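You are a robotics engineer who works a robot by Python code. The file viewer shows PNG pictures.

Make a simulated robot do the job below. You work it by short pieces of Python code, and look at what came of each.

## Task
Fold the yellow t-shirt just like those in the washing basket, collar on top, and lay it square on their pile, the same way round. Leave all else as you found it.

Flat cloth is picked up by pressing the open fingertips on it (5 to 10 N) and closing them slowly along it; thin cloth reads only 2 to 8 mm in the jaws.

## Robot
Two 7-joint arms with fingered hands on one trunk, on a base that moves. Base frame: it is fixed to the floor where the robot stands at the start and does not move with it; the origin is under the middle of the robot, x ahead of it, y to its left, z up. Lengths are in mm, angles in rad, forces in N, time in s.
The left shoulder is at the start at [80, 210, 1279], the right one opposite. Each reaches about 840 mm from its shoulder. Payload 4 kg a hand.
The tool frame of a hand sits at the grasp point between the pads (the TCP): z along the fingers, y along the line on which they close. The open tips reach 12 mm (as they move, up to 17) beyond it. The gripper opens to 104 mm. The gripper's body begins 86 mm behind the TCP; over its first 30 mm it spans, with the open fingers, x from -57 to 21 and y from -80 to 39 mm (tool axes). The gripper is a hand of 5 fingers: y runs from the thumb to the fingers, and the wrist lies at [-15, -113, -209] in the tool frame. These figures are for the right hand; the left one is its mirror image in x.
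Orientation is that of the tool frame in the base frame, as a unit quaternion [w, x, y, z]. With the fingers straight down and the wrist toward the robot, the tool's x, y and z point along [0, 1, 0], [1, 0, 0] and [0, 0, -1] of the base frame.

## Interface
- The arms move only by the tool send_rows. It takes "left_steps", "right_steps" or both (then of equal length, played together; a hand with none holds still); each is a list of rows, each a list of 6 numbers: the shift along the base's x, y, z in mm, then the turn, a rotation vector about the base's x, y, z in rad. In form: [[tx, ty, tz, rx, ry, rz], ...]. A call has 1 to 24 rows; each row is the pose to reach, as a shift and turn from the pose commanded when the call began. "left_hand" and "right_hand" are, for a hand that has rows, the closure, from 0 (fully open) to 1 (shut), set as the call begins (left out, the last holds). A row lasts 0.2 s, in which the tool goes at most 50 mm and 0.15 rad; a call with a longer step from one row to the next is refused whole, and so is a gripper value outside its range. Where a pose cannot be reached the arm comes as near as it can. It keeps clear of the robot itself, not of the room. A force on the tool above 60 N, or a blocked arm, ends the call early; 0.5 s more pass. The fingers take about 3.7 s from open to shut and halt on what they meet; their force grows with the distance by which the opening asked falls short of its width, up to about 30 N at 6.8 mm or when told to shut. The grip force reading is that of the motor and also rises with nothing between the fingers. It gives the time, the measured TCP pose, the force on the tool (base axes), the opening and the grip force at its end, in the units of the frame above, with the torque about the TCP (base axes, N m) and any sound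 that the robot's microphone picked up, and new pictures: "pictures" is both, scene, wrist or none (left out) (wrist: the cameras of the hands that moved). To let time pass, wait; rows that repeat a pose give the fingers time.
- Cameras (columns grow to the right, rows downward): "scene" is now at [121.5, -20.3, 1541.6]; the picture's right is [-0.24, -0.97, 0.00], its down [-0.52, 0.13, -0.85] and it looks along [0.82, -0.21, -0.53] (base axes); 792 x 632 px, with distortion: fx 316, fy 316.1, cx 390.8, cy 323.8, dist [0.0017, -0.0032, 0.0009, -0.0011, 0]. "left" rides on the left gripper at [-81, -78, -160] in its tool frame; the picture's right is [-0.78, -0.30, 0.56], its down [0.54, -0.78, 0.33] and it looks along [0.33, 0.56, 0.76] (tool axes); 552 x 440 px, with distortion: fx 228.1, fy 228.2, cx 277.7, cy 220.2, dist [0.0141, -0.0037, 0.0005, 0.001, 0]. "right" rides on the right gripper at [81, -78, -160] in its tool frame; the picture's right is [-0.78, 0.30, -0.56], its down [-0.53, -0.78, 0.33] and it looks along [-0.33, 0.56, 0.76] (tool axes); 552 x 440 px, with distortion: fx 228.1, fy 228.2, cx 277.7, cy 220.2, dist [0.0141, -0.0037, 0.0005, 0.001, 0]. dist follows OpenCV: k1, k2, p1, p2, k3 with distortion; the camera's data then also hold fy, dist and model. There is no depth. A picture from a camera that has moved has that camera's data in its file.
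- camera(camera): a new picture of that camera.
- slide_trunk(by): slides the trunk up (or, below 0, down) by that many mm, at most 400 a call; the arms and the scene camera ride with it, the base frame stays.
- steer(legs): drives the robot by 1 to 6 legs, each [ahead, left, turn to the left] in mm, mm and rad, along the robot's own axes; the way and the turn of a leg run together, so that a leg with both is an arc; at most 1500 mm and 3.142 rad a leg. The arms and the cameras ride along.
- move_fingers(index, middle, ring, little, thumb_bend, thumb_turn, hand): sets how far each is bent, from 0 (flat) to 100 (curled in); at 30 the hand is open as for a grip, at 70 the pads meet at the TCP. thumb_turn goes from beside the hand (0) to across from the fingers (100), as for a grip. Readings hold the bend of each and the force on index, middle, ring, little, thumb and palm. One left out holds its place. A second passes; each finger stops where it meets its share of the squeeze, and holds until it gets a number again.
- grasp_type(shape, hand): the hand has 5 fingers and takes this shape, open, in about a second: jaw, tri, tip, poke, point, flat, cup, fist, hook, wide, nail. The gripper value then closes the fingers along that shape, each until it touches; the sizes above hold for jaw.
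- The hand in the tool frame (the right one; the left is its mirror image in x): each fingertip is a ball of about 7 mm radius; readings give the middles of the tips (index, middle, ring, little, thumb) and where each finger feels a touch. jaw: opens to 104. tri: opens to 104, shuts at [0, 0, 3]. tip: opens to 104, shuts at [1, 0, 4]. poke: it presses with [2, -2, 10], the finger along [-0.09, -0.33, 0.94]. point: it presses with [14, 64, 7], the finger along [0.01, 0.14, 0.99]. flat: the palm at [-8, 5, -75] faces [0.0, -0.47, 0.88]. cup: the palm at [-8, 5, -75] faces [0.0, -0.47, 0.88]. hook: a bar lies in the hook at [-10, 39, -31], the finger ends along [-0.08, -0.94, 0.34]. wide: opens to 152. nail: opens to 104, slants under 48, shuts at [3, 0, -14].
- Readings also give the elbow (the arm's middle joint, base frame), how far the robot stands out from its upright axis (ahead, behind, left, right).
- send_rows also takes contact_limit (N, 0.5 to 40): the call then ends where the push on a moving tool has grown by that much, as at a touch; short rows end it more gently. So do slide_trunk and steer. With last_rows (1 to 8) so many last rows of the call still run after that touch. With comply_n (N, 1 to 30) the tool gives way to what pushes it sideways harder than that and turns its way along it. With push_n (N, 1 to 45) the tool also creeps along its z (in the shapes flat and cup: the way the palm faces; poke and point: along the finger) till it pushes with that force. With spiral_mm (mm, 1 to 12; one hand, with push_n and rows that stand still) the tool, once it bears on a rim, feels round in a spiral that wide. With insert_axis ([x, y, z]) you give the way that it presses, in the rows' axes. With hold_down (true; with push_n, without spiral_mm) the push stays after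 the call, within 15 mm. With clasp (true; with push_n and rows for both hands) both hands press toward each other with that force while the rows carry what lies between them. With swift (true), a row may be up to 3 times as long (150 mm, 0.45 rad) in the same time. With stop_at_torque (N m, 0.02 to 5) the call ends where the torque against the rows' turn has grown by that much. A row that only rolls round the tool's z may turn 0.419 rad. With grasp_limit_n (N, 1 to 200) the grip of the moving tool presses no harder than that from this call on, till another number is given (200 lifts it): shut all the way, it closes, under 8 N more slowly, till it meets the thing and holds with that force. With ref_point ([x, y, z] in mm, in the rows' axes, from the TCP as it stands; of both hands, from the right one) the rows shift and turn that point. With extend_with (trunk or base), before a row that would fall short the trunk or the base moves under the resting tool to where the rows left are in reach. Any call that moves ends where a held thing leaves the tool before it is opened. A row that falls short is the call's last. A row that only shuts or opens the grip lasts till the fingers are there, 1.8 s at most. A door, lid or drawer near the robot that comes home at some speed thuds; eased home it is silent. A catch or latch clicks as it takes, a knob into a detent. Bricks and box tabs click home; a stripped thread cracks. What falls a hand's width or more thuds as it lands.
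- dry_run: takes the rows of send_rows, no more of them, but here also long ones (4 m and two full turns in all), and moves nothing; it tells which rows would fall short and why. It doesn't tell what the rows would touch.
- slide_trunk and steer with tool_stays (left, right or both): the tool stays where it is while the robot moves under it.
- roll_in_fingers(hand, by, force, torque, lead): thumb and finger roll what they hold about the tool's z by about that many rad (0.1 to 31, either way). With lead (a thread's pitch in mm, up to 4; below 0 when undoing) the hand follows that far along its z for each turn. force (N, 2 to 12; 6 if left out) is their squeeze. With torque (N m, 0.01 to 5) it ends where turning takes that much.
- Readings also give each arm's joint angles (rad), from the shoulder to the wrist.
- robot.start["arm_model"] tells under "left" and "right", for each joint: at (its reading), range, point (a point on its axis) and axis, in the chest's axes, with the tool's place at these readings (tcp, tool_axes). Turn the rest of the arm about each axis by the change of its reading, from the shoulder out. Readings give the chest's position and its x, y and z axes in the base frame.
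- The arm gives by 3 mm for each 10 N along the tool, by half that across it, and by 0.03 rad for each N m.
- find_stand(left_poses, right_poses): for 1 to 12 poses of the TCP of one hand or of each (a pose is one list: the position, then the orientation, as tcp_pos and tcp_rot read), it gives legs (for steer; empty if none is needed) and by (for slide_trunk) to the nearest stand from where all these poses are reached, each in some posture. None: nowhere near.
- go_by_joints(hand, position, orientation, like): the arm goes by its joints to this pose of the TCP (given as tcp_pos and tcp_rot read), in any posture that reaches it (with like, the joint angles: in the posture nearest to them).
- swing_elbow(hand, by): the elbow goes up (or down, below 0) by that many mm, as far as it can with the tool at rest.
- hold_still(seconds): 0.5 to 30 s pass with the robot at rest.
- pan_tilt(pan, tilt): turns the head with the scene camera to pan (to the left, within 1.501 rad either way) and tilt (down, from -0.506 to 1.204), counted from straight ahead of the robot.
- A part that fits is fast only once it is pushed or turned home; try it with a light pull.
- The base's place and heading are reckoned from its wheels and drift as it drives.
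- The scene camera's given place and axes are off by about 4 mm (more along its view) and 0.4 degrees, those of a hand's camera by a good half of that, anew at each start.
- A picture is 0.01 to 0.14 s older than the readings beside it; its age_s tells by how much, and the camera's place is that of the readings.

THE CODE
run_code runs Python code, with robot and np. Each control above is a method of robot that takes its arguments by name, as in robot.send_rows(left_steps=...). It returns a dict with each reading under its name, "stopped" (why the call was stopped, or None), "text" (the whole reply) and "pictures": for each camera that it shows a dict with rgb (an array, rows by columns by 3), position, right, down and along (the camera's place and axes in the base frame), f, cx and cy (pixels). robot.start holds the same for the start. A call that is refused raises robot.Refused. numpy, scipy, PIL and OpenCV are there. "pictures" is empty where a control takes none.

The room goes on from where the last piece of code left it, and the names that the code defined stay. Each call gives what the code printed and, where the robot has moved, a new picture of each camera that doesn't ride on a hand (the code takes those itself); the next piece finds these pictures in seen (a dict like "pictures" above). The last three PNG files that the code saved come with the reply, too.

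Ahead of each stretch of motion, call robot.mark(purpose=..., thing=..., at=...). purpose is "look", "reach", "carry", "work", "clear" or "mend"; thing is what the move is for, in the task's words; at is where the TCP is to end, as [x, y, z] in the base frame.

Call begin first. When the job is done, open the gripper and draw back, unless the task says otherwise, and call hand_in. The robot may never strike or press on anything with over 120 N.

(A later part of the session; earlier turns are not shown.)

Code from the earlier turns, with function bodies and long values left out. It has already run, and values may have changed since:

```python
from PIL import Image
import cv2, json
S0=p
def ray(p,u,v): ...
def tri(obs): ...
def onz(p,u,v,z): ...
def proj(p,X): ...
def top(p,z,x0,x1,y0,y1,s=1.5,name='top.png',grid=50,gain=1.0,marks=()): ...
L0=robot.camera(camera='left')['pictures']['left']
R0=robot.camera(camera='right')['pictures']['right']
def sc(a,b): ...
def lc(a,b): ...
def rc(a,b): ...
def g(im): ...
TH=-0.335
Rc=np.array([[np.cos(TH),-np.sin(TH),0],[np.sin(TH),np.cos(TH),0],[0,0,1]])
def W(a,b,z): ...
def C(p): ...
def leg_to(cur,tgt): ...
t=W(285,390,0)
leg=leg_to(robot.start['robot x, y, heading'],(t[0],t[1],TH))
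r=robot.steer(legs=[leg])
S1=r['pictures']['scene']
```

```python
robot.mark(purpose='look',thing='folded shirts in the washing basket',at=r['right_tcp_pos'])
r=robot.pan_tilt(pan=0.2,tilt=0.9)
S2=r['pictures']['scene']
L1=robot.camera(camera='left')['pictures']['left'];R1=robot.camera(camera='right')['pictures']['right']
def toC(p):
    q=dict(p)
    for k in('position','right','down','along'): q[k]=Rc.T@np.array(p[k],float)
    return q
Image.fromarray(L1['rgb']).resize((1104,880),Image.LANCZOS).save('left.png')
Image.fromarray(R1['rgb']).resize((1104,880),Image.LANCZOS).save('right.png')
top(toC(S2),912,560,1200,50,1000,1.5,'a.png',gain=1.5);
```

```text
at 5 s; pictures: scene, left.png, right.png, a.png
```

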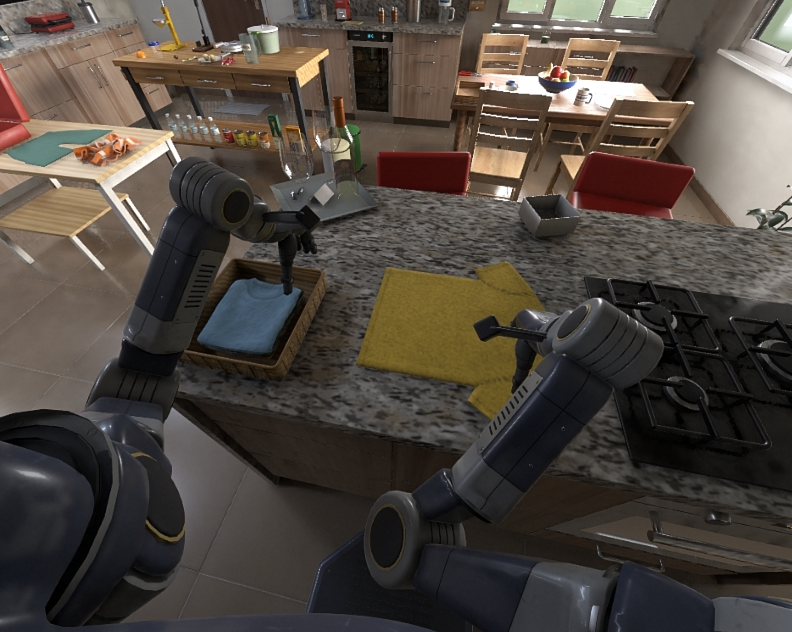

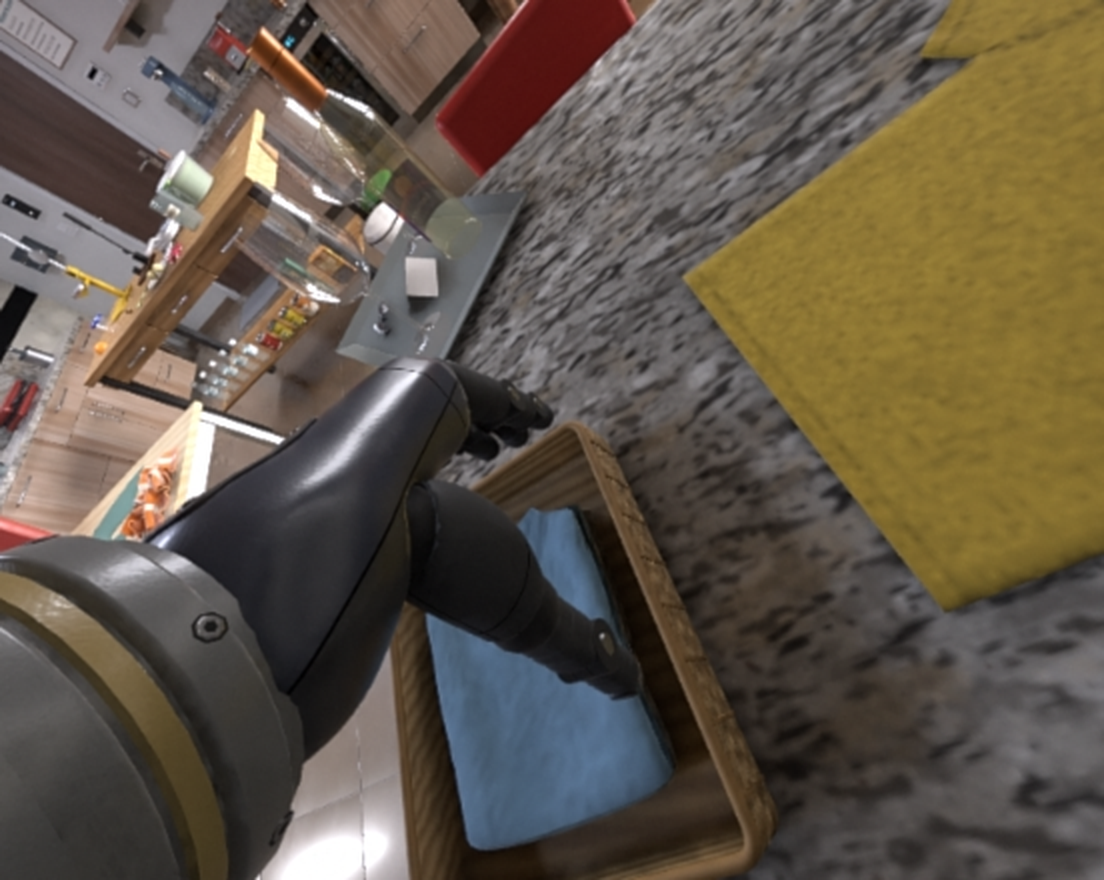

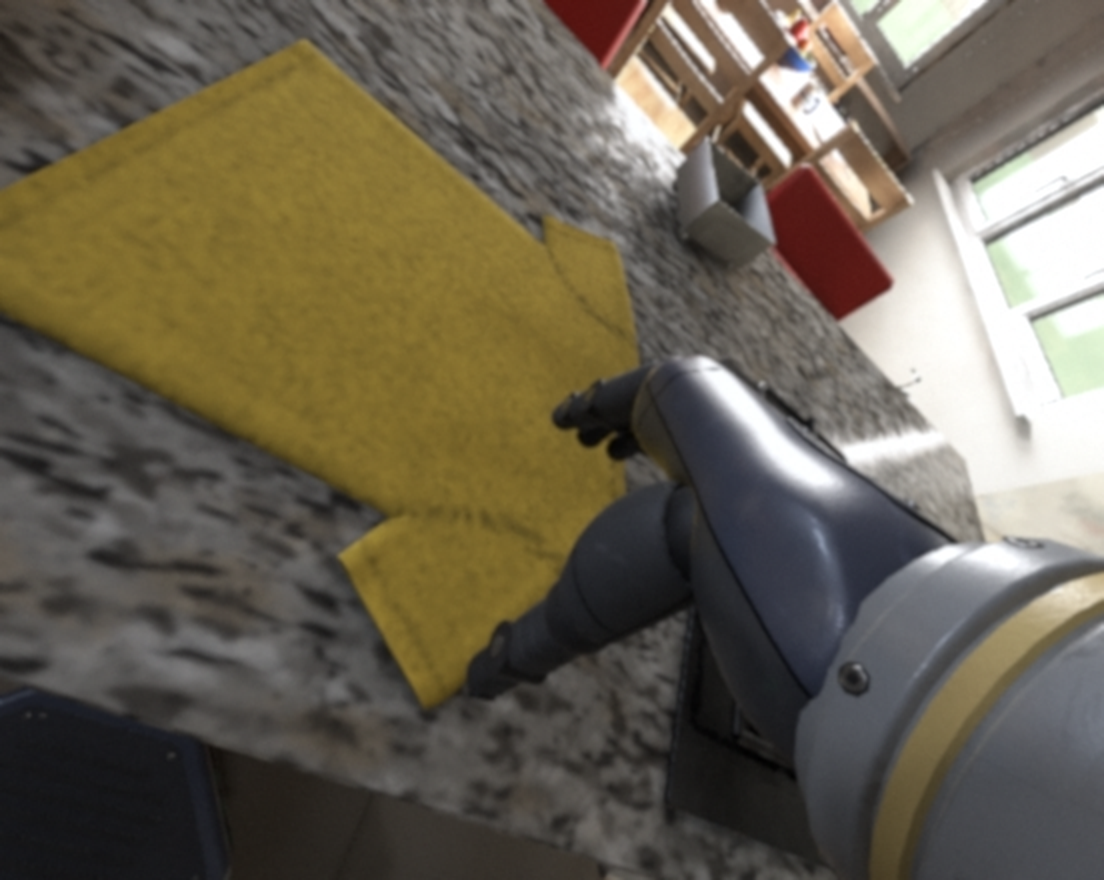

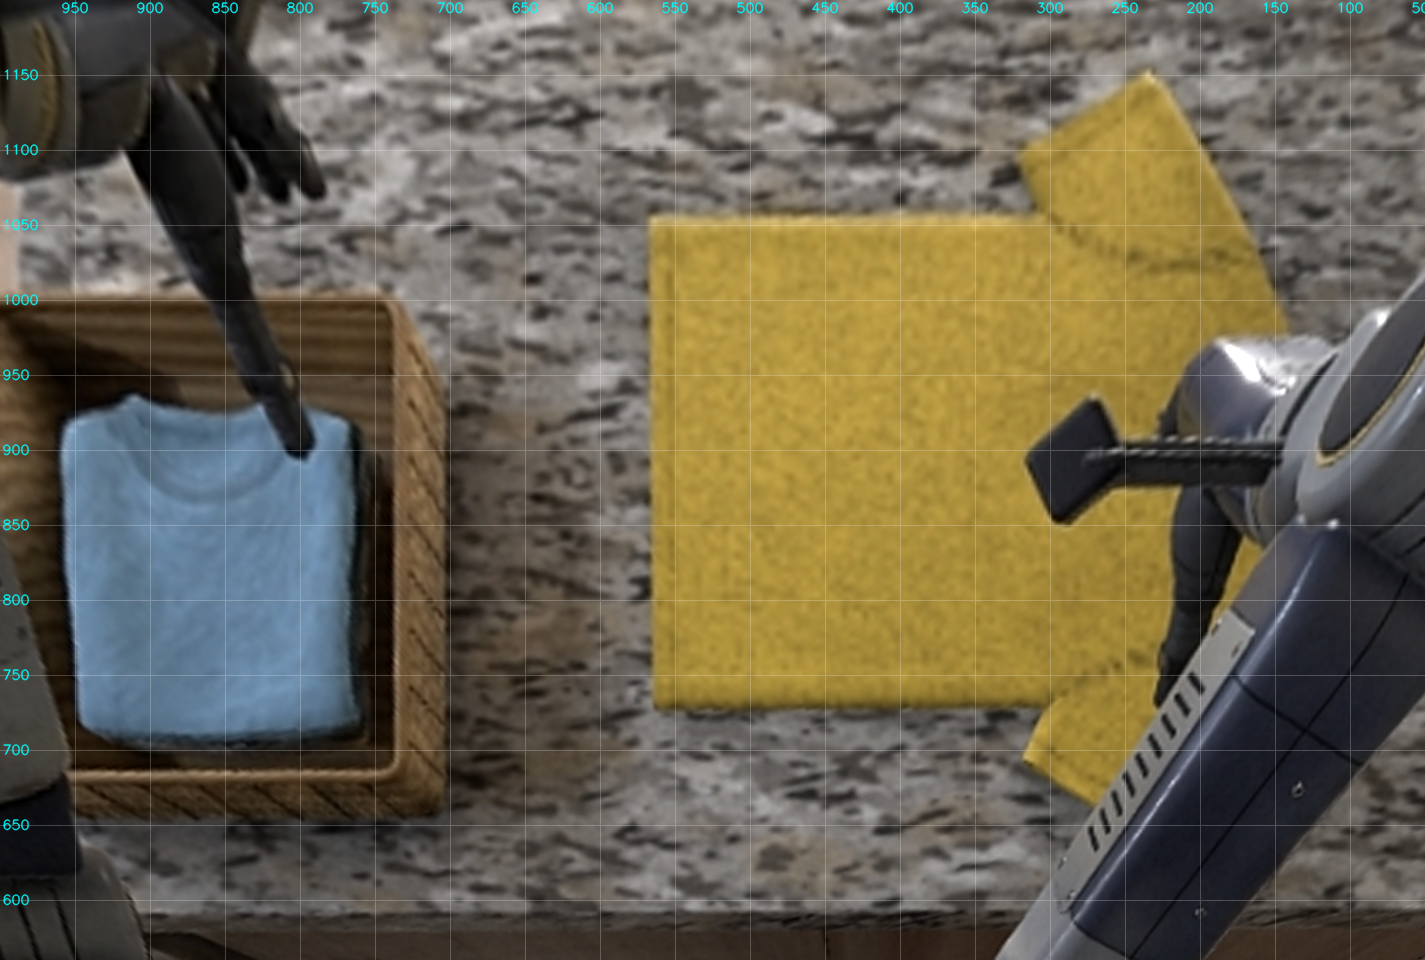

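```python
S0c,S1c,S2c,L0c,L1c,R0c,R1c=[toC(p) for p in(S0,S1,S2,L0,L1,R0,R1)]
def cmp(p,q,z,a0,a1,b0,b1,m=20):
    u=g(top(p,z,a0-m,a1+m,b0-m,b1+m,1,None));v=g(top(q,z,a0-m,a1+m,b0-m,b1+m,1,None))
    M=cv2.matchTemplate(v,u[m:-m,m:-m],cv2.TM_CCOEFF_NORMED);_,mx,_,loc=cv2.minMaxLoc(M)
    return round(mx,2),'da',m-loc[1],'db',m-loc[0]
for z in range(895,930,5):
    print(z,cmp(S2c,L1c,z,700,1100,520,660),cmp(S2c,R1c,z,620,800,330,500),cmp(L1c,R1c,z,1000,1150,330,600),cmp(S2c,S0c,z,650,1100,400,640))
Image.fromarray(np.clip(S1['rgb'][420:632,0:210]*1.6,0,255).astype(np.uint8)).resize((1260,1272),Image.LANCZOS).save('a.png')
ims=[top(p,955,640,980,680,980,2,None,gain=1.4) for p in(S0c,S1c,S2c,L1c)]
Image.fromarray(np.vstack([np.hstack(ims[:2]),np.hstack(ims[2:])])).save('b.png')
ims=[top(p,912,740,1060,80,320,3,None,gain=1.3) for p in(S0c,R0c)]
Image.fromarray(np.hstack(ims)).save('c.png')
```

```text
895 (0.8, 'da', 7, 'db', -3) (0.68, 'da', 2, 'db', 0) (0.87, 'da', 0, 'db', 10) (0.94, 'da', 7, 'db', 3)
900 (0.86, 'da', 9, 'db', -2) (0.69, 'da', 4, 'db', -1) (0.86, 'da', -2, 'db', 6) (0.94, 'da', 5, 'db', 0)
905 (0.9, 'da', 11, 'db', 0) (0.68, 'da', 6, 'db', -2) (0.84, 'da', -5, 'db', 2) (0.94, 'da', 3, 'db', -3)
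910 (0.94, 'da', 12, 'db', 1) (0.67, 'da', 7, 'db', -2) (0.84, 'da', -7, 'db', -2) (0.94, 'da', 1, 'db', -6)
915 (0.97, 'da', 14, 'db', 3) (0.67, 'da', 9, 'db', -3) (0.83, 'da', -9, 'db', -6) (0.94, 'da', -1, 'db', -9)
920 (0.97, 'da', 15, 'db', 4) (0.66, 'da', 11, 'db', -4) (0.81, 'da', -11, 'db', -9) (0.94, 'da', -3, 'db', -12)
925 (0.97, 'da', 17, 'db', 6) (0.65, 'da', 12, 'db', -5) (0.79, 'da', -14, 'db', -13) (0.94, 'da', -5, 'db', -16)
at 5 s; pictures: a.png, b.png, c.png
```

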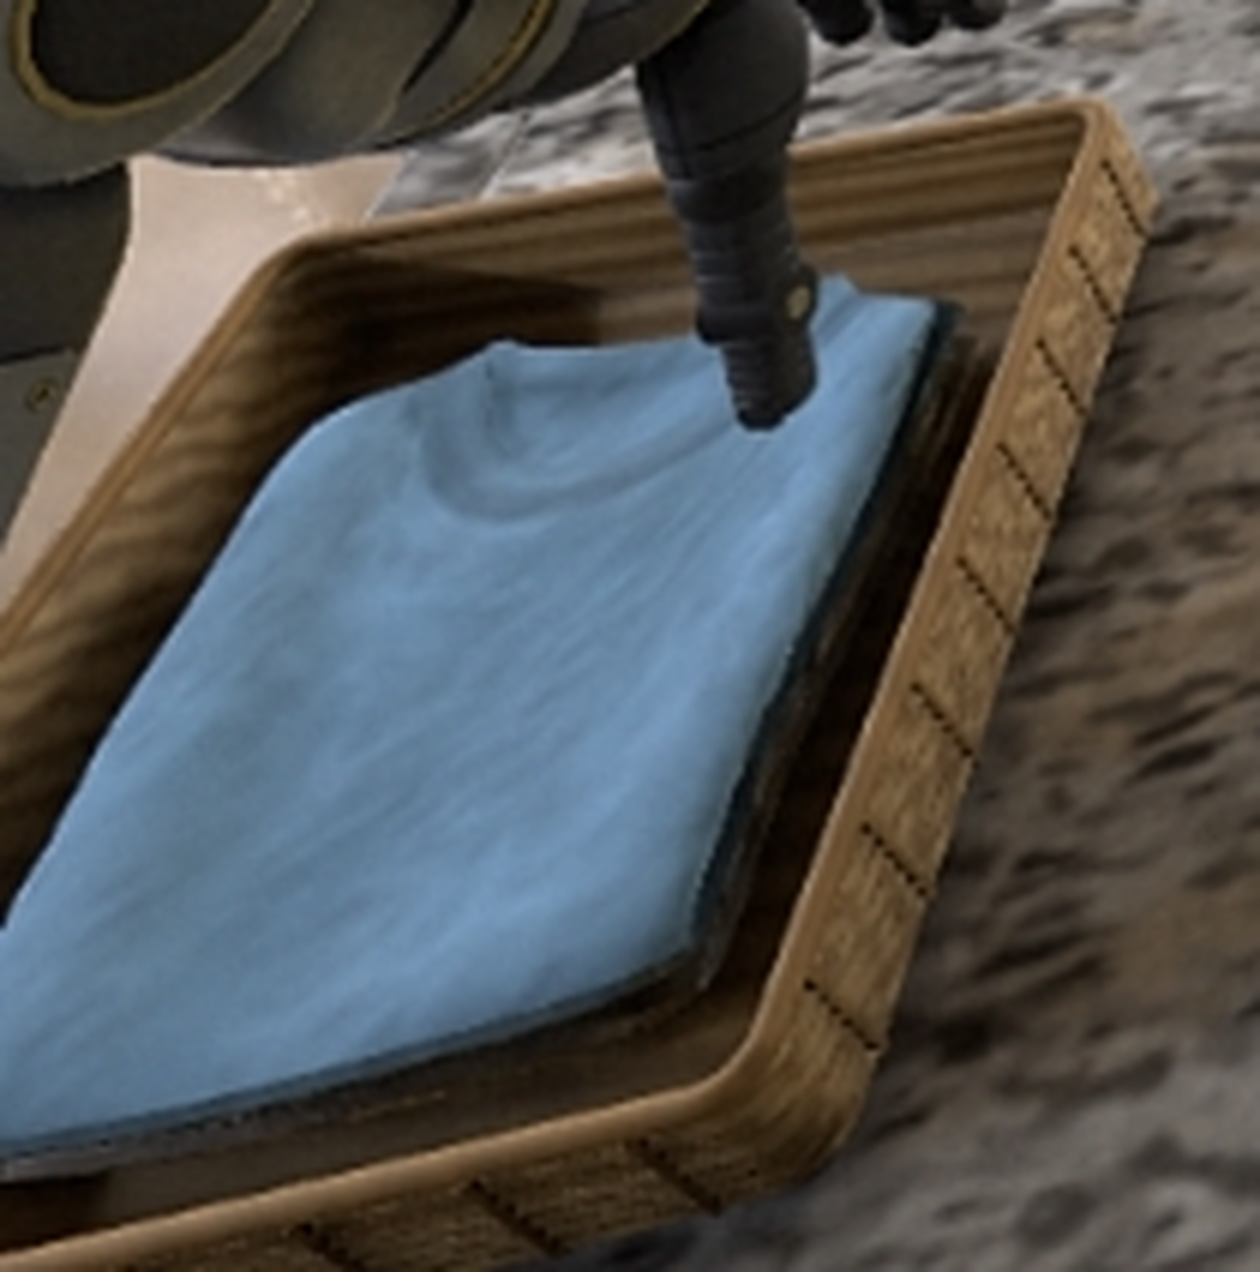

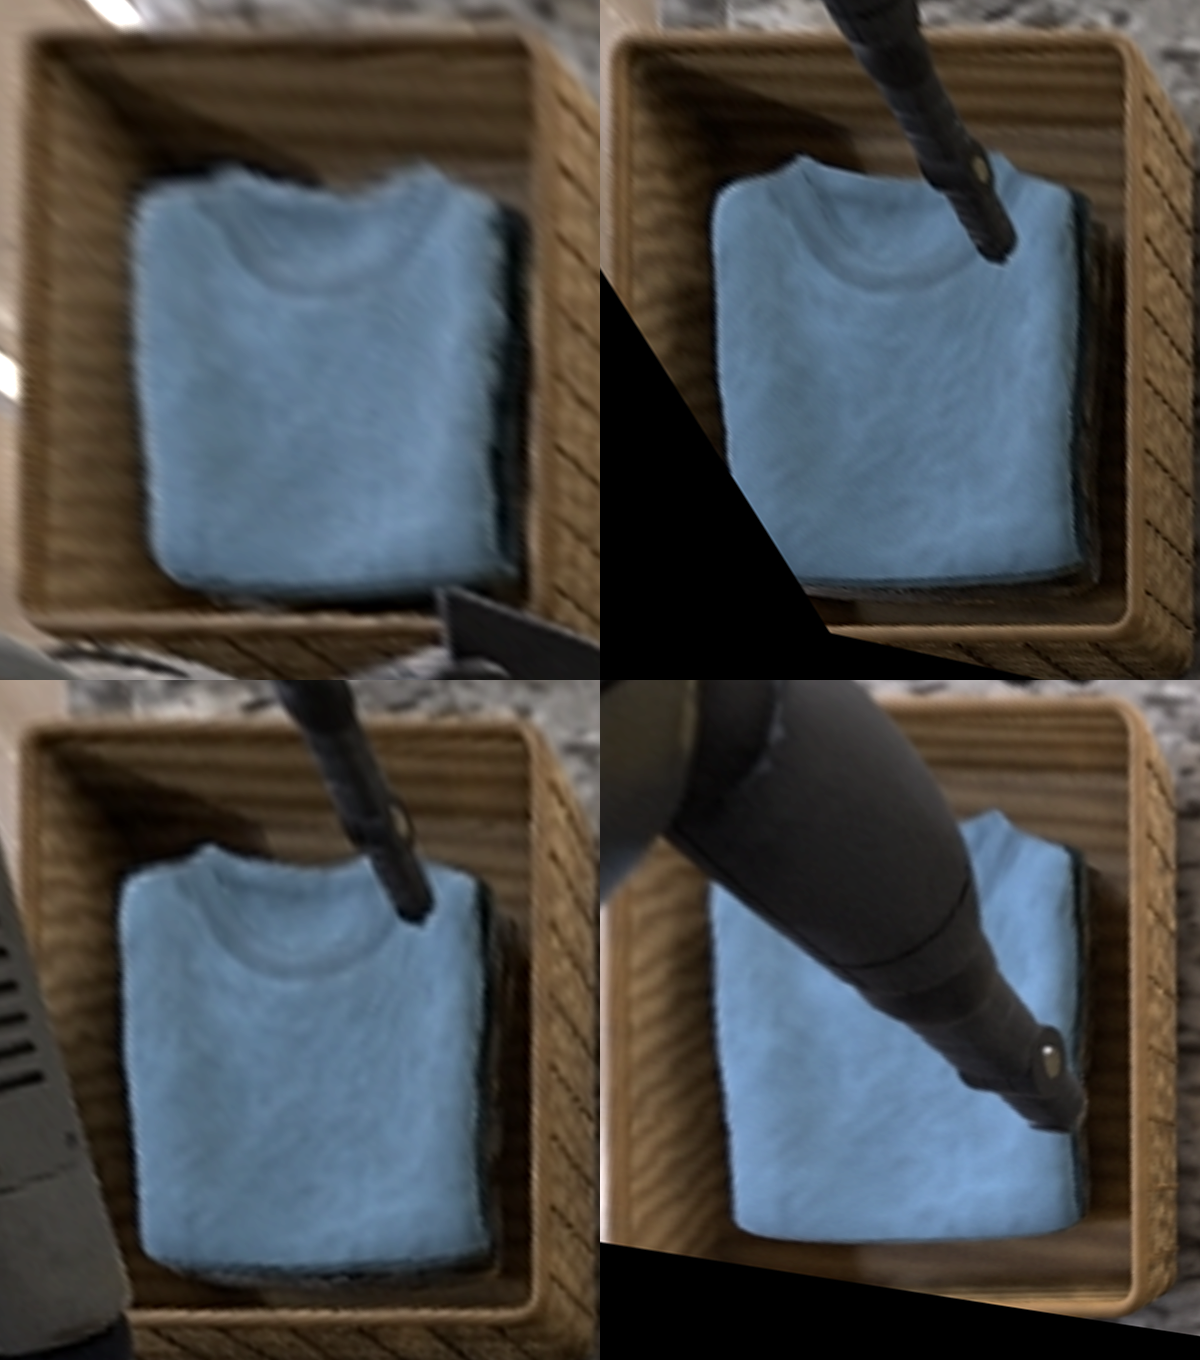

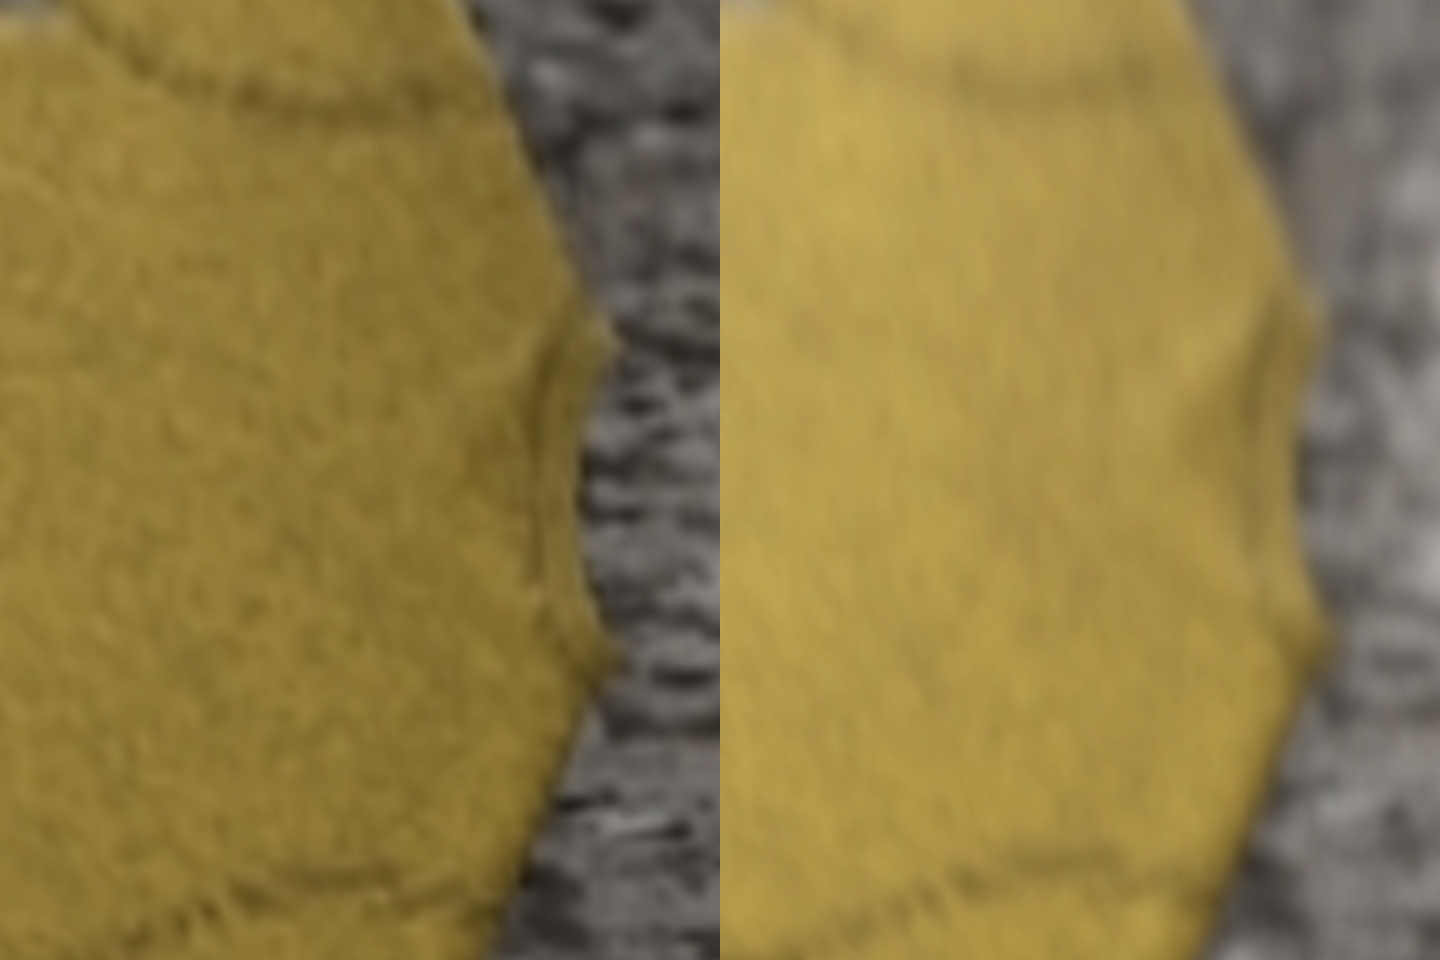

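```python
from scipy.spatial.transform import Rotation as Rot
for z in (905,912):
    print(z,'L hem near/far',onz(L1c,945/2-.5,610/2-.5,z),onz(L1c,684/2-.5,276/2-.5,z),'farsleeve low',onz(L1c,921/2-.5,56/2-.5,z))
    print('R tip,low,armpit',onz(R1c,426/2-.5,710/2-.5,z),onz(R1c,339/2-.5,556/2-.5,z),onz(R1c,388/2-.5,517/2-.5,z),'hem far',onz(R1c,304/2-.5,40/2-.5,z),'far sleeve',onz(R1c,546/2-.5,215/2-.5,z),onz(R1c,613/2-.5,240/2-.5,z))
RB=np.array([[0,1,0],[1,0,0],[0,0,-1.]])
def ori(psi,pitch=0,roll=0):
    return Rot.from_euler('z',TH+np.radians(psi))*Rot.from_euler('y',-np.radians(pitch))*Rot.from_euler('x',np.radians(roll))*Rot.from_matrix(RB)
def q2R(q): return Rot.from_quat([q[1],q[2],q[3],q[0]])
def R2q(R): x,y,z,w=R.as_quat();return [w,x,y,z]
ST={'r':r}
def upd(r):
    if 'left_tcp_pos' in r: ST['r']=r
    return r
def cur(h): r=ST['r'];return np.array(r[h+'_tcp_pos'],float),q2R(r[h+'_tcp_rot'])
def rows_to(h,poses):
    p0,R0_=cur(h)
    return [list(map(float,np.r_[W(*P[:3])-p0,(ori(*P[3:])*R0_.inv()).as_rotvec()])) for P in poses]
def curP(h):
    p,R=cur(h);e=(Rot.from_euler('z',-TH)*R*Rot.from_matrix(RB).inv()).as_euler('ZYX',degrees=True)
    return np.r_[C(p),e[0],-e[1],e[2]].round(1)
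def show(r):
    upd(r);print('t',r['time_s'],'stopped',r['stopped'])
    for h in('left','right'):
        print(h,curP(h),'F',r[h+'_contact_force'],'w',r[h+'_gripper_width'],'gf',r[h+'_gripper_force'],'ff',r[h+'_finger forces'],'elb',C(r[h+'_elbow']))
print(curP('left'),curP('right'),C(np.r_[r['robot x, y, heading'][:2],0]))
def dry(**k):
    try: print(robot.dry_run(**{h+'_steps':rows_to(h,v) for h,v in k.items()})['text'])
    except Exception as e: print('ERR',e)
dry(left=[(740,540,920,0),(680,540,950,0),(620,540,950,0),(760,540,930,0)],right=[(662,243,920,0),(600,243,950,0),(545,243,950,0),(850,243,930,0)])
dry(left=[(900,540,1000,0),(940,540,920,0),(960,540,920,0),(980,540,920,0)],right=[(900,243,1000,0),(1010,243,920,0),(1030,243,920,0),(1050,243,920,0)])
```

```text
905 L hem near/far [738.6 564.  905. ] [1075.6  565.8  905. ] farsleeve low [1116.2  316.   905. ]
R tip,low,armpit [645.7 223.  905. ] [702.5 315.8 905. ] [738.  302.3 905. ] hem far [1068.2  572.3  905. ] far sleeve [1119.4  321.5  905. ] [1176.5  237.   905. ]
912 L hem near/far [738.5 564.7 912. ] [1069.1  566.5  912. ] farsleeve low [1108.8  321.4  912. ]
R tip,low,armpit [645.5 225.7 912. ] [701.1 316.4 912. ] [735.8 303.2 912. ] hem far [1058.7  567.3  912. ] far sleeve [1108.7  322.   912. ] [1164.5  239.4  912. ]
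[ 8.101e+02  6.781e+02  1.108e+03  5.000e-01 -1.000e-01 -1.000e-01] [ 7.1880e+02  2.6410e+02  1.0594e+03  6.0000e-01 -1.0000e-01 -2.0000e-01] [281.3 397.    0. ]
right hand would fall short: row 3 (row 3: the arm would meet the robot's body; short by 7.0 mm and 0.0 rad; another posture of the arm reaches the last pose; with extend_with the robot looks for a place from which the rows are in reach)
left fingertips at the last pose, as now bent (base frame): [[946.0, 235.0, 928.0], [953.0, 250.0, 927.0], [959.0, 266.0, 931.0], [961.0, 281.0, 950.0], [838.0, 279.0, 929.0]]
right fingertips at the last pose, as now bent (base frame): [[938.0, -64.0, 927.0], [933.0, -80.0, 926.0], [928.0, -96.0, 930.0], [921.0, -110.0, 949.0], [826.0, -31.0, 928.0]]
every row is in reach
left fingertips at the last pose, as now bent (base frame): [[1154.0, 162.0, 918.0], [1161.0, 178.0, 917.0], [1167.0, 194.0, 921.0], [1169.0, 209.0, 940.0], [1046.0, 206.0, 919.0]]
right fingertips at the last pose, as now bent (base frame): [[1127.0, -130.0, 917.0], [1122.0, -146.0, 916.0], [1117.0, -162.0, 920.0], [1110.0, -176.0, 939.0], [1014.0, -97.0, 918.0]]
at 5 s; pictures: scene
```

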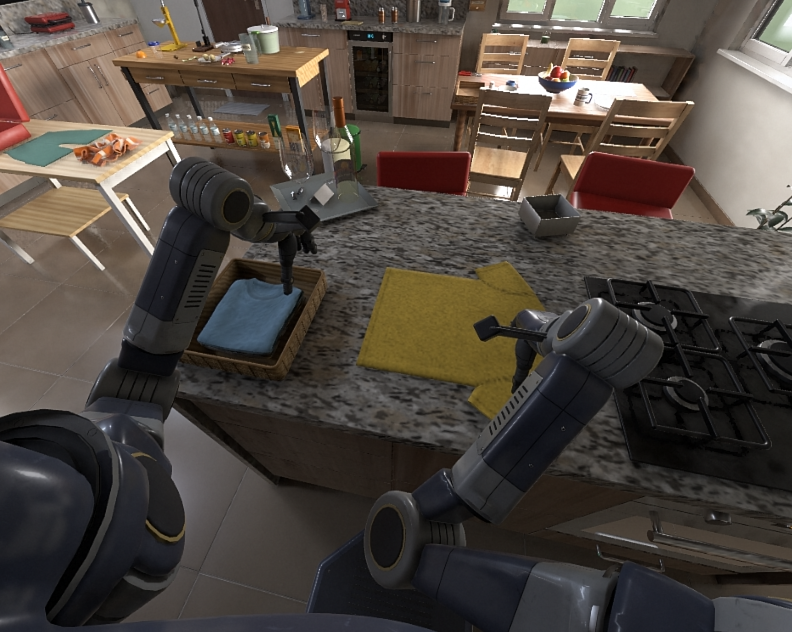

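```python
from scipy.optimize import least_squares
AM=robot.start['arm_model']
def fk(h,q):
    m=AM[h];R=np.eye(3);t=np.zeros(3);pts=[]
    for i in range(7):
        p=np.array(m['point'][i]);ax=np.array(m['axis'][i]);ax=ax/np.linalg.norm(ax)
        pts.append(R@p+t)
        Ri=Rot.from_rotvec(ax*(q[i]-m['at'][i])).as_matrix()
        t=R@(p-Ri@p)+t;R=R@Ri
    return R@np.array(m['tcp'])+t,R@np.array(m['tool_axes']).T,pts
def chest(stand=None):
    if stand is None:
        r=ST['r'];return np.array(r['chest position']),np.array(r['chest axes']).T
    a,b,hd,z=stand
    return W(a,b,z),Rot.from_euler('z',TH+np.radians(hd)).as_matrix()
def ik(h,P,q0,stand=None,w=0.02):
    c,Rch=chest(stand);pt=Rch.T@(W(*P[:3])-c);Rt=Rch.T@ori(*P[3:]).as_matrix()
    rg=np.array(AM[h]['range']);q0=np.clip(q0,rg[:,0]+.01,rg[:,1]-.01)
    def f(q):
        p,R,_=fk(h,q);return np.r_[(p-pt)/10,Rot.from_matrix(R@Rt.T).as_rotvec()*30,w*(q-q0)]
    s=least_squares(f,q0,bounds=(rg[:,0],rg[:,1]))
    p,R,pts=fk(h,s.x)
    return s.x.round(2),round(float(np.linalg.norm(p-pt)),1),C(Rch@pts[3]+c)
print(fk('right',ST['r']['right_joint angles'])[0])
for P in[(662,243,990,0),(662,243,920,0),(545,243,950,0),(545,243,950,20),(850,243,930,0),(1030,243,920,0)]:
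    for q0 in([0.84,1.0,-0.81,2.0,0.7,-1.72,0.35],[1.3,1.2,-1.2,2.2,0.7,-1.5,0.35],[0,0.3,0,2.2,0,-1.9,0]):
        print(P,ik('right',P,np.array(q0)))
```

```text
[ 431.7297349  -137.63964092 -217.90317248]
(662, 243, 990, 0) (array([ 0.75,  0.03, -0.98,  2.31, -0.12, -1.7 ,  0.19]), 0.0, array([350.8, 175.1, 978.9]))
(662, 243, 990, 0) (array([ 1.17,  0.74, -1.71,  2.31,  0.28, -1.63,  0.9 ]), 0.0, array([ 426.7,   -8.8, 1059.5]))
(662, 243, 990, 0) (array([-0.11,  0.02, -0.11,  2.31, -0.13, -1.69,  0.16]), 0.0, array([349.1, 182.8, 978.8]))
(662, 243, 920, 0) (array([ 0.54, -0.24, -0.65,  2.18, -0.18, -1.33,  0.04]), 0.0, array([281.1, 220.9, 991.8]))
(662, 243, 920, 0) (array([ 1.36,  0.73, -2.05,  2.18,  0.11, -1.37,  0.97]), 0.0, array([ 391. ,  -19.1, 1061.4]))
(662, 243, 920, 0) (array([-0.09, -0.19, -0.11,  2.18, -0.14, -1.36,  0.18]), 0.0, array([287.9, 176.8, 988.1]))
(545, 243, 950, 0) (array([ 1.34,  1.01, -2.55,  2.52, -0.15, -1.54,  1.48]), 0.0, array([ 414.7,  -71.1, 1132.8]))
(545, 243, 950, 0) (array([ 1.4 ,  0.97, -2.57,  2.52, -0.17, -1.53,  1.42]), 0.0, array([ 397.4,  -68.7, 1123.8]))
(545, 243, 950, 0) (array([-0.18, -0.7 , -0.21,  2.52, -0.33, -1.22,  0.32]), 0.0, array([ 159.8,  143.9, 1061.5]))
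(545, 243, 950, 20) (array([ 1.66,  1.11, -2.52,  2.52,  0.04, -1.08,  0.94]), 0.0, array([ 327.9,  -87.6, 1160.4]))
(545, 243, 950, 20) (array([ 1.75,  1.06, -2.53,  2.52,  0.06, -1.09,  0.83]), 0.0, array([ 305.7,  -76.9, 1145.8]))
(545, 243, 950, 20) (array([-0.08, -0.67,  0.02,  2.52,  0.19, -1.23, -0.28]), 0.0, array([ 161.6,  169.5, 1056.4]))
(850, 243, 930, 0) (array([ 0.62,  0.68, -1.08,  1.55,  0.28, -1.3 ,  0.56]), 0.0, array([ 501.9,   67.9, 1040.3]))
(850, 243, 930, 0) (array([ 0.71,  0.87, -1.35,  1.55,  0.42, -1.23,  0.75]), 0.0, array([ 522.1,   25.1, 1081.5]))
(850, 243, 930, 0) (array([-0.07,  0.44, -0.04,  1.55, -0.06, -1.35,  0.12]), 0.0, array([472.5, 194.7, 999.2]))
(1030, 243, 920, 0) (array([ 0.12,  1.15, -0.88,  0.46,  0.59, -0.85,  0.33]), 0.0, array([ 628.8,  142.1, 1145.9]))
(1030, 243, 920, 0) (array([ 0.15,  1.2 , -1.13,  0.46,  0.79, -0.81,  0.38]), 0.0, array([ 634.2,  129.7, 1162.6]))
(1030, 243, 920, 0) (array([-0.06,  1.08, -0.02,  0.46, -0.04, -0.89,  0.1 ]), 0.0, array([ 616.9,  203.8, 1119.1]))
at 5 s; pictures: none, as the robot has not moved
```

```python
def interp(h,way,n):
    P0=curP(h).astype(float);pts=[P0]+[np.r_[np.array(w,float),np.zeros(6-len(w))] for w in way]
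    pts=np.array(pts);d=np.r_[0,np.cumsum([max(np.linalg.norm(x[:3]),np.linalg.norm(x[3:])*5.8,1e-3) for x in np.diff(pts,axis=0)])]
    s=np.linspace(0,1,n+1)[1:];s=.5*s+.5*(3*s**2-2*s**3)
    return [[np.interp(t*d[-1],d,pts[:,k]) for k in range(6)] for t in s]
def go(n,left=None,right=None,hold=0,**k):
    a={}
    for h,w in(('left',left),('right',right)):
        if w is not None:
            P=interp(h,w,n);P+= [P[-1]]*hold;a[h+'_steps']=rows_to(h,P)
    r=robot.send_rows(**a,**k);show(r);return r
def wr(r=None,names=('left','right'),k=2):
    out={}
    for c in names:
        p=r['pictures'][c] if r is not None and c in r['pictures'] else robot.camera(camera=c)['pictures'][c]
        out[c]=toC(p);Image.fromarray(p['rgb']).resize((552*k,440*k),Image.LANCZOS).save(c+'.png')
    return out
robot.mark(purpose='reach',thing='near sleeve and hem corner of the yellow t-shirt',at=W(668,248,920).tolist())
q,e,el=ik('right',(675,250,1010,-10),np.array([0.95,0.45,-1.35,2.3,0.15,-1.65,0.6]));print(q,e,el)
r=robot.go_by_joints(hand='right',position=W(675,250,1010).tolist(),orientation=R2q(ori(-10)),like=q.tolist());show(r)
r=go(10,left=[(770,590,1040,0),(742,540,950,0)],right=[(668,250,950,-15)],left_hand=.55,right_hand=.55,pictures='wrist')
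print(r['left_fingertips'],r['right_fingertips'],r['left_bend'])
w1=wr(r)
```

```text
[ 0.83  0.47 -1.32  2.27  0.02 -1.89  0.78] 0.0 [ 438.6   77.7 1009.1]
t 9.7 stopped None
left [ 8.1000e+02  6.7750e+02  1.1081e+03  5.0000e-01 -1.0000e-01 -1.0000e-01] F [0.9, 0.1, 0.3] w 103.7 gf 0.0 ff [0.0, 0.0, 0.0, 0.1, 0.0, 0.0] elb [ 510.9  801.5 1107. ]
right [ 6.7520e+02  2.4980e+02  1.0097e+03 -1.0100e+01  2.0000e-01  1.0000e-01] F [0.9, 0.6, 1.6] w 103.7 gf 0.0 ff [0.0, 0.0, 0.0, 0.1, 0.0, 0.0] elb [ 431.2   87.6 1003. ]
t 12.2 stopped None
left [ 7.417e+02  5.394e+02  9.499e+02  1.000e-01 -1.000e-01 -1.000e-01] F [1.4, 0.3, 1.6] w 47.1 gf 0.1 ff [0.0, 0.0, 0.0, 0.0, 0.0, 0.1] elb [ 425.3  718.8 1008. ]
right [ 6.673e+02  2.499e+02  9.505e+02 -1.500e+01 -5.000e-01 -2.000e-01] F [0.9, -0.6, 1.4] w 46.7 gf 0.1 ff [0.0, 0.0, 0.1, 0.1, 0.0, 0.1] elb [364.5 108.9 988. ]
[[-5.5, 30.6, 3.7], [10.7, 30.4, 3.8], [27.1, 31.4, 0.0], [42.8, 32.7, -12.1], [0.1, -32.3, 2.1]] [[6.5, 30.2, 3.8], [-11.2, 30.4, 3.6], [-27.4, 31.1, 0.2], [-43.4, 33.4, -11.7], [0.0, -32.0, 2.7]] [53.0, 52.0, 52.0, 52.0, 50.0, 100.0]
at 12 s; pictures: scene, left.png, right.png
```

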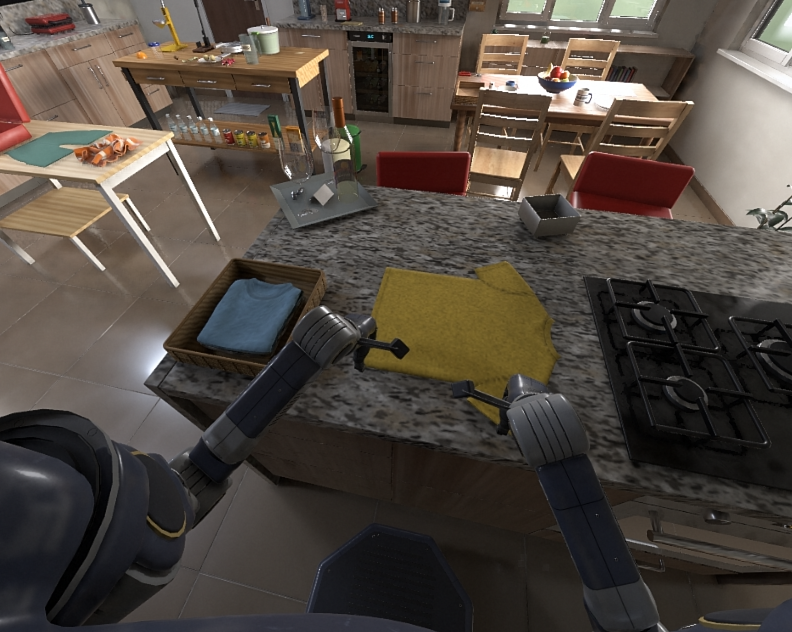

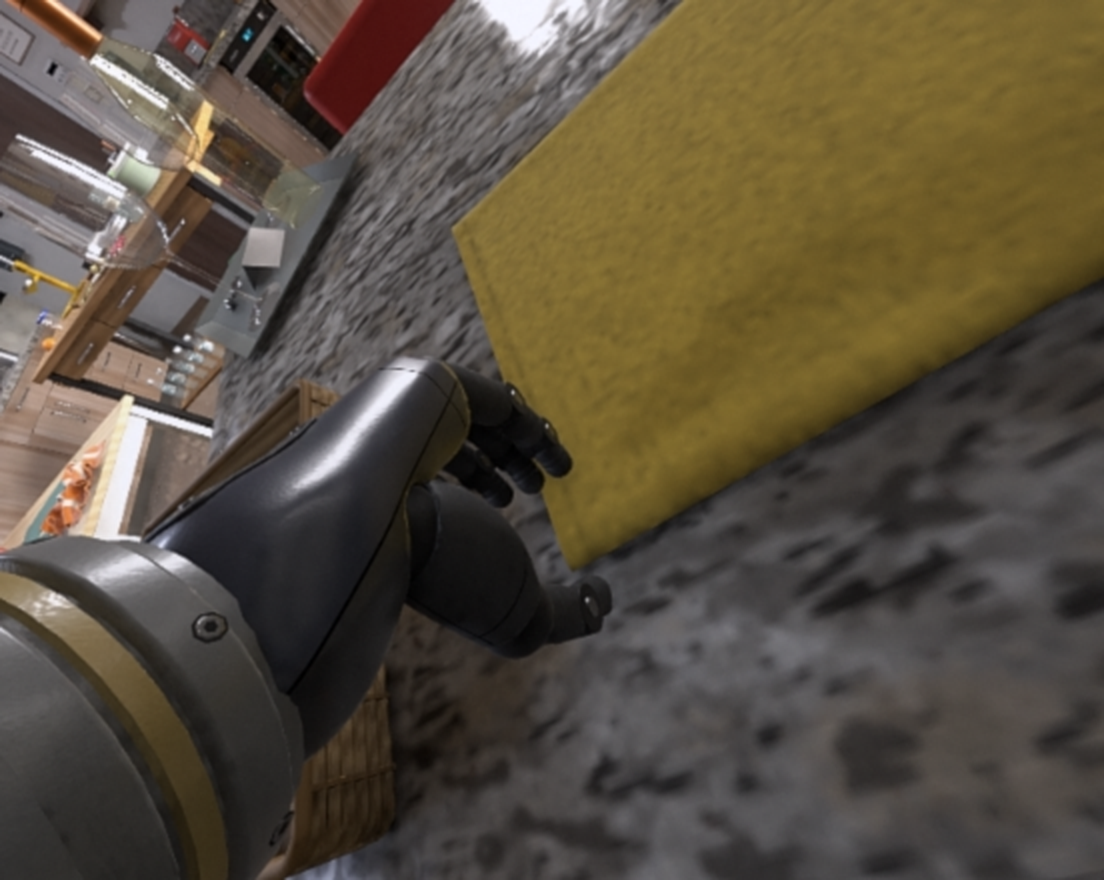

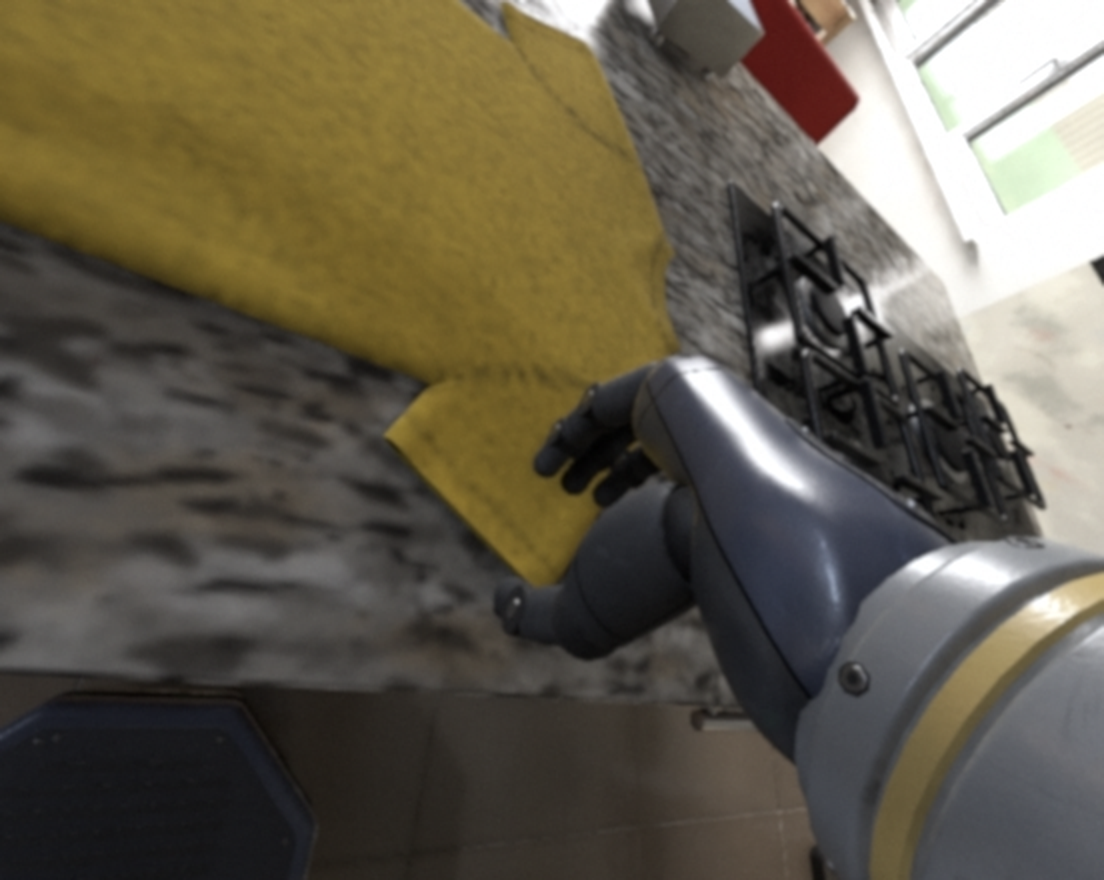

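```python
for z in range(898,920,3):
    print(z,cmp(L1c,w1['left'],z,640,720,480,560,12),cmp(R1c,w1['right'],z,620,720,320,420,12),cmp(w1['left'],w1['right'],z,640,725,370,450,12))
S3c=toC(seen['scene'])
top(S3c,910,560,1200,50,700,1.6,'a.png',gain=1.5)
a=top(w1['left'],910,620,860,400,640,3,'b.png',grid=20,gain=1.3)
a=top(w1['right'],910,600,840,140,380,3,'c.png',grid=20,gain=1.3)
```

```text
898 (0.32, 'da', 2, 'db', 3) (0.84, 'da', 1, 'db', 0) (0.27, 'da', -1, 'db', 1)
901 (0.32, 'da', 1, 'db', 1) (0.83, 'da', 1, 'db', -1) (0.26, 'da', -1, 'db', 0)
904 (0.31, 'da', 1, 'db', -1) (0.81, 'da', 0, 'db', -1) (0.26, 'da', -2, 'db', -1)
907 (0.31, 'da', 0, 'db', -2) (0.79, 'da', 0, 'db', -1) (0.25, 'da', -3, 'db', -3)
910 (0.3, 'da', -1, 'db', -4) (0.77, 'da', -1, 'db', -1) (0.25, 'da', -3, 'db', -4)
913 (0.3, 'da', -2, 'db', -5) (0.75, 'da', -1, 'db', -1) (0.24, 'da', -4, 'db', -6)
916 (0.29, 'da', -2, 'db', -7) (0.73, 'da', -2, 'db', -1) (0.24, 'da', -12, 'db', 12)
919 (0.28, 'da', -3, 'db', -9) (0.7, 'da', -2, 'db', -1) (0.23, 'da', -5, 'db', -9)
at 12 s; pictures: a.png, b.png, c.png
```

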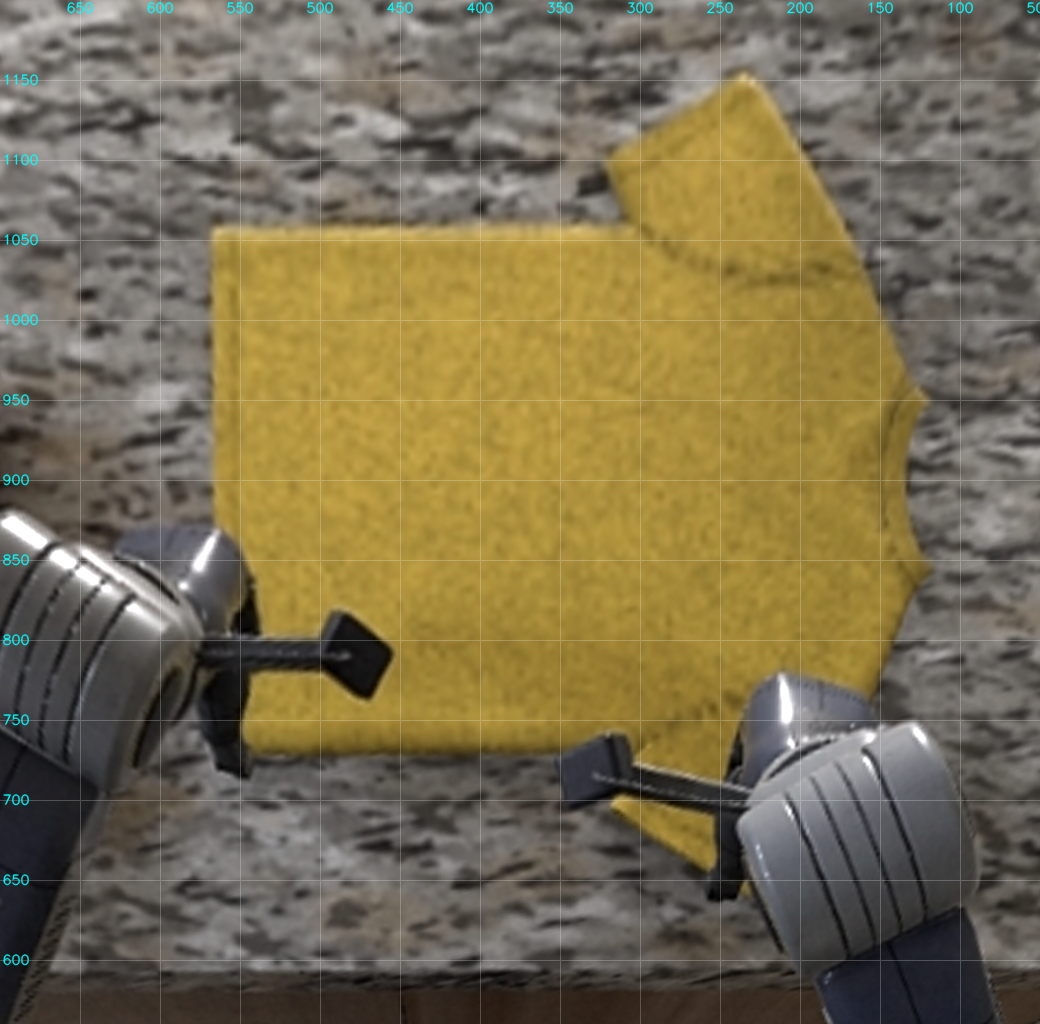

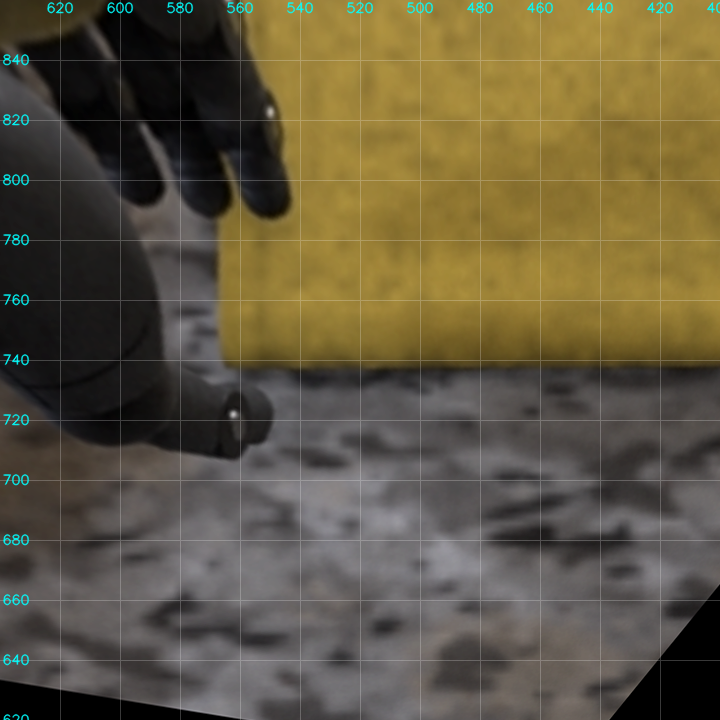

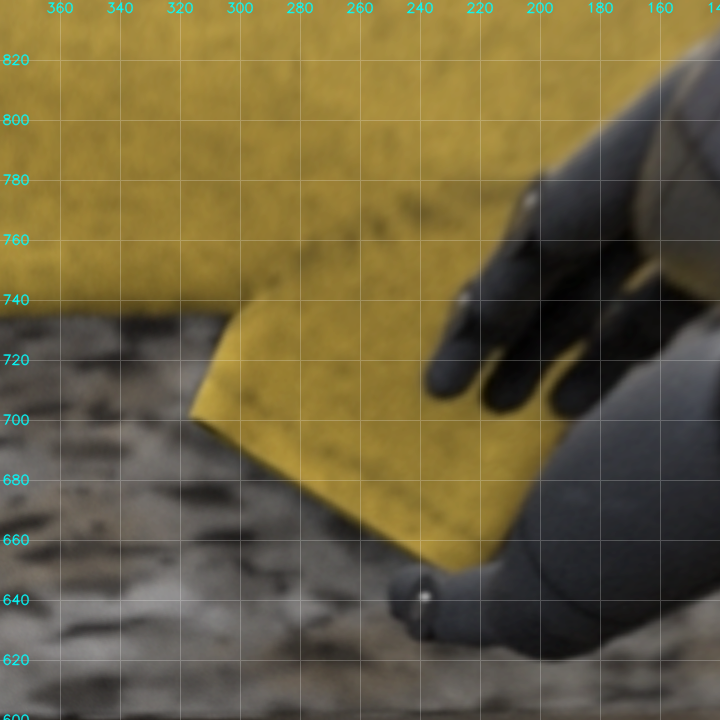

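```python
np.set_printoptions(suppress=True,linewidth=150)
r=go(4,left=[(746,541,924,0,4)],right=[(669,247,924,-22,4)])
Z=[[0]*6]
r=robot.send_rows(left_steps=Z*8,right_steps=Z*8,push_n=7,pictures='wrist');show(r);print(r['text'][:400])
w=wr(r)
```

```text
t 13.9 stopped None
left [745.4 541.2 924.9   0.1   4.   -0.1] F [-1.1, -0.8, 2.9] w 47.1 gf 0.0 ff [0.0, 0.1, 0.0, 0.1, 0.0, 0.0] elb [385.5 696.4 993. ]
right [669.7 247.6 923.9 -21.6   4.5   0.1] F [0.1, -0.3, 2.1] w 46.7 gf 0.0 ff [0.0, 0.0, 0.1, 0.0, 0.4, 0.0] elb [ 364.6   71.9 1001. ]
t 15.7 stopped None
left [744.7 540.7 924.4  -0.    3.9  -0.1] F [0.3, -2.3, 5.7] w 46.4 gf 0.2 ff [0.0, 0.2, 0.0, 0.0, 3.3, 0.0] elb [385.5 696.4 993. ]
right [669.  247.7 924.  -21.6   4.2   0.4] F [-0.3, -0.4, 8.1] w 46.4 gf 0.1 ff [0.1, 0.0, 0.0, 0.0, 6.8, 0.1] elb [ 364.6   71.9 1001. ]
time_s: 15.7
left_tcp_pos: [881.1, 265.8, 924.4]
left_tcp_rot: [0.028, 0.815, 0.579, 0.019]
left_contact_force: [0.3, -2.3, 5.7]
left_mean force: [-0.36, -1.53, 6.35]
left_ft_torque: [0.12, 0.16, 0.19]
left_gripper_width: 46.4
left_gripper_force: 0.2
left_shape: jaw
left_bend: [53.0, 52.0, 52.0, 52.0, 53.0, 100.0]
left_finger forces: [0.0, 0.2, 0.0, 0.0, 3.3, 0.0]
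left_fingertips: [[-5.5, 30.6, 3.
at 16 s; pictures: scene, left.png, right.png
```

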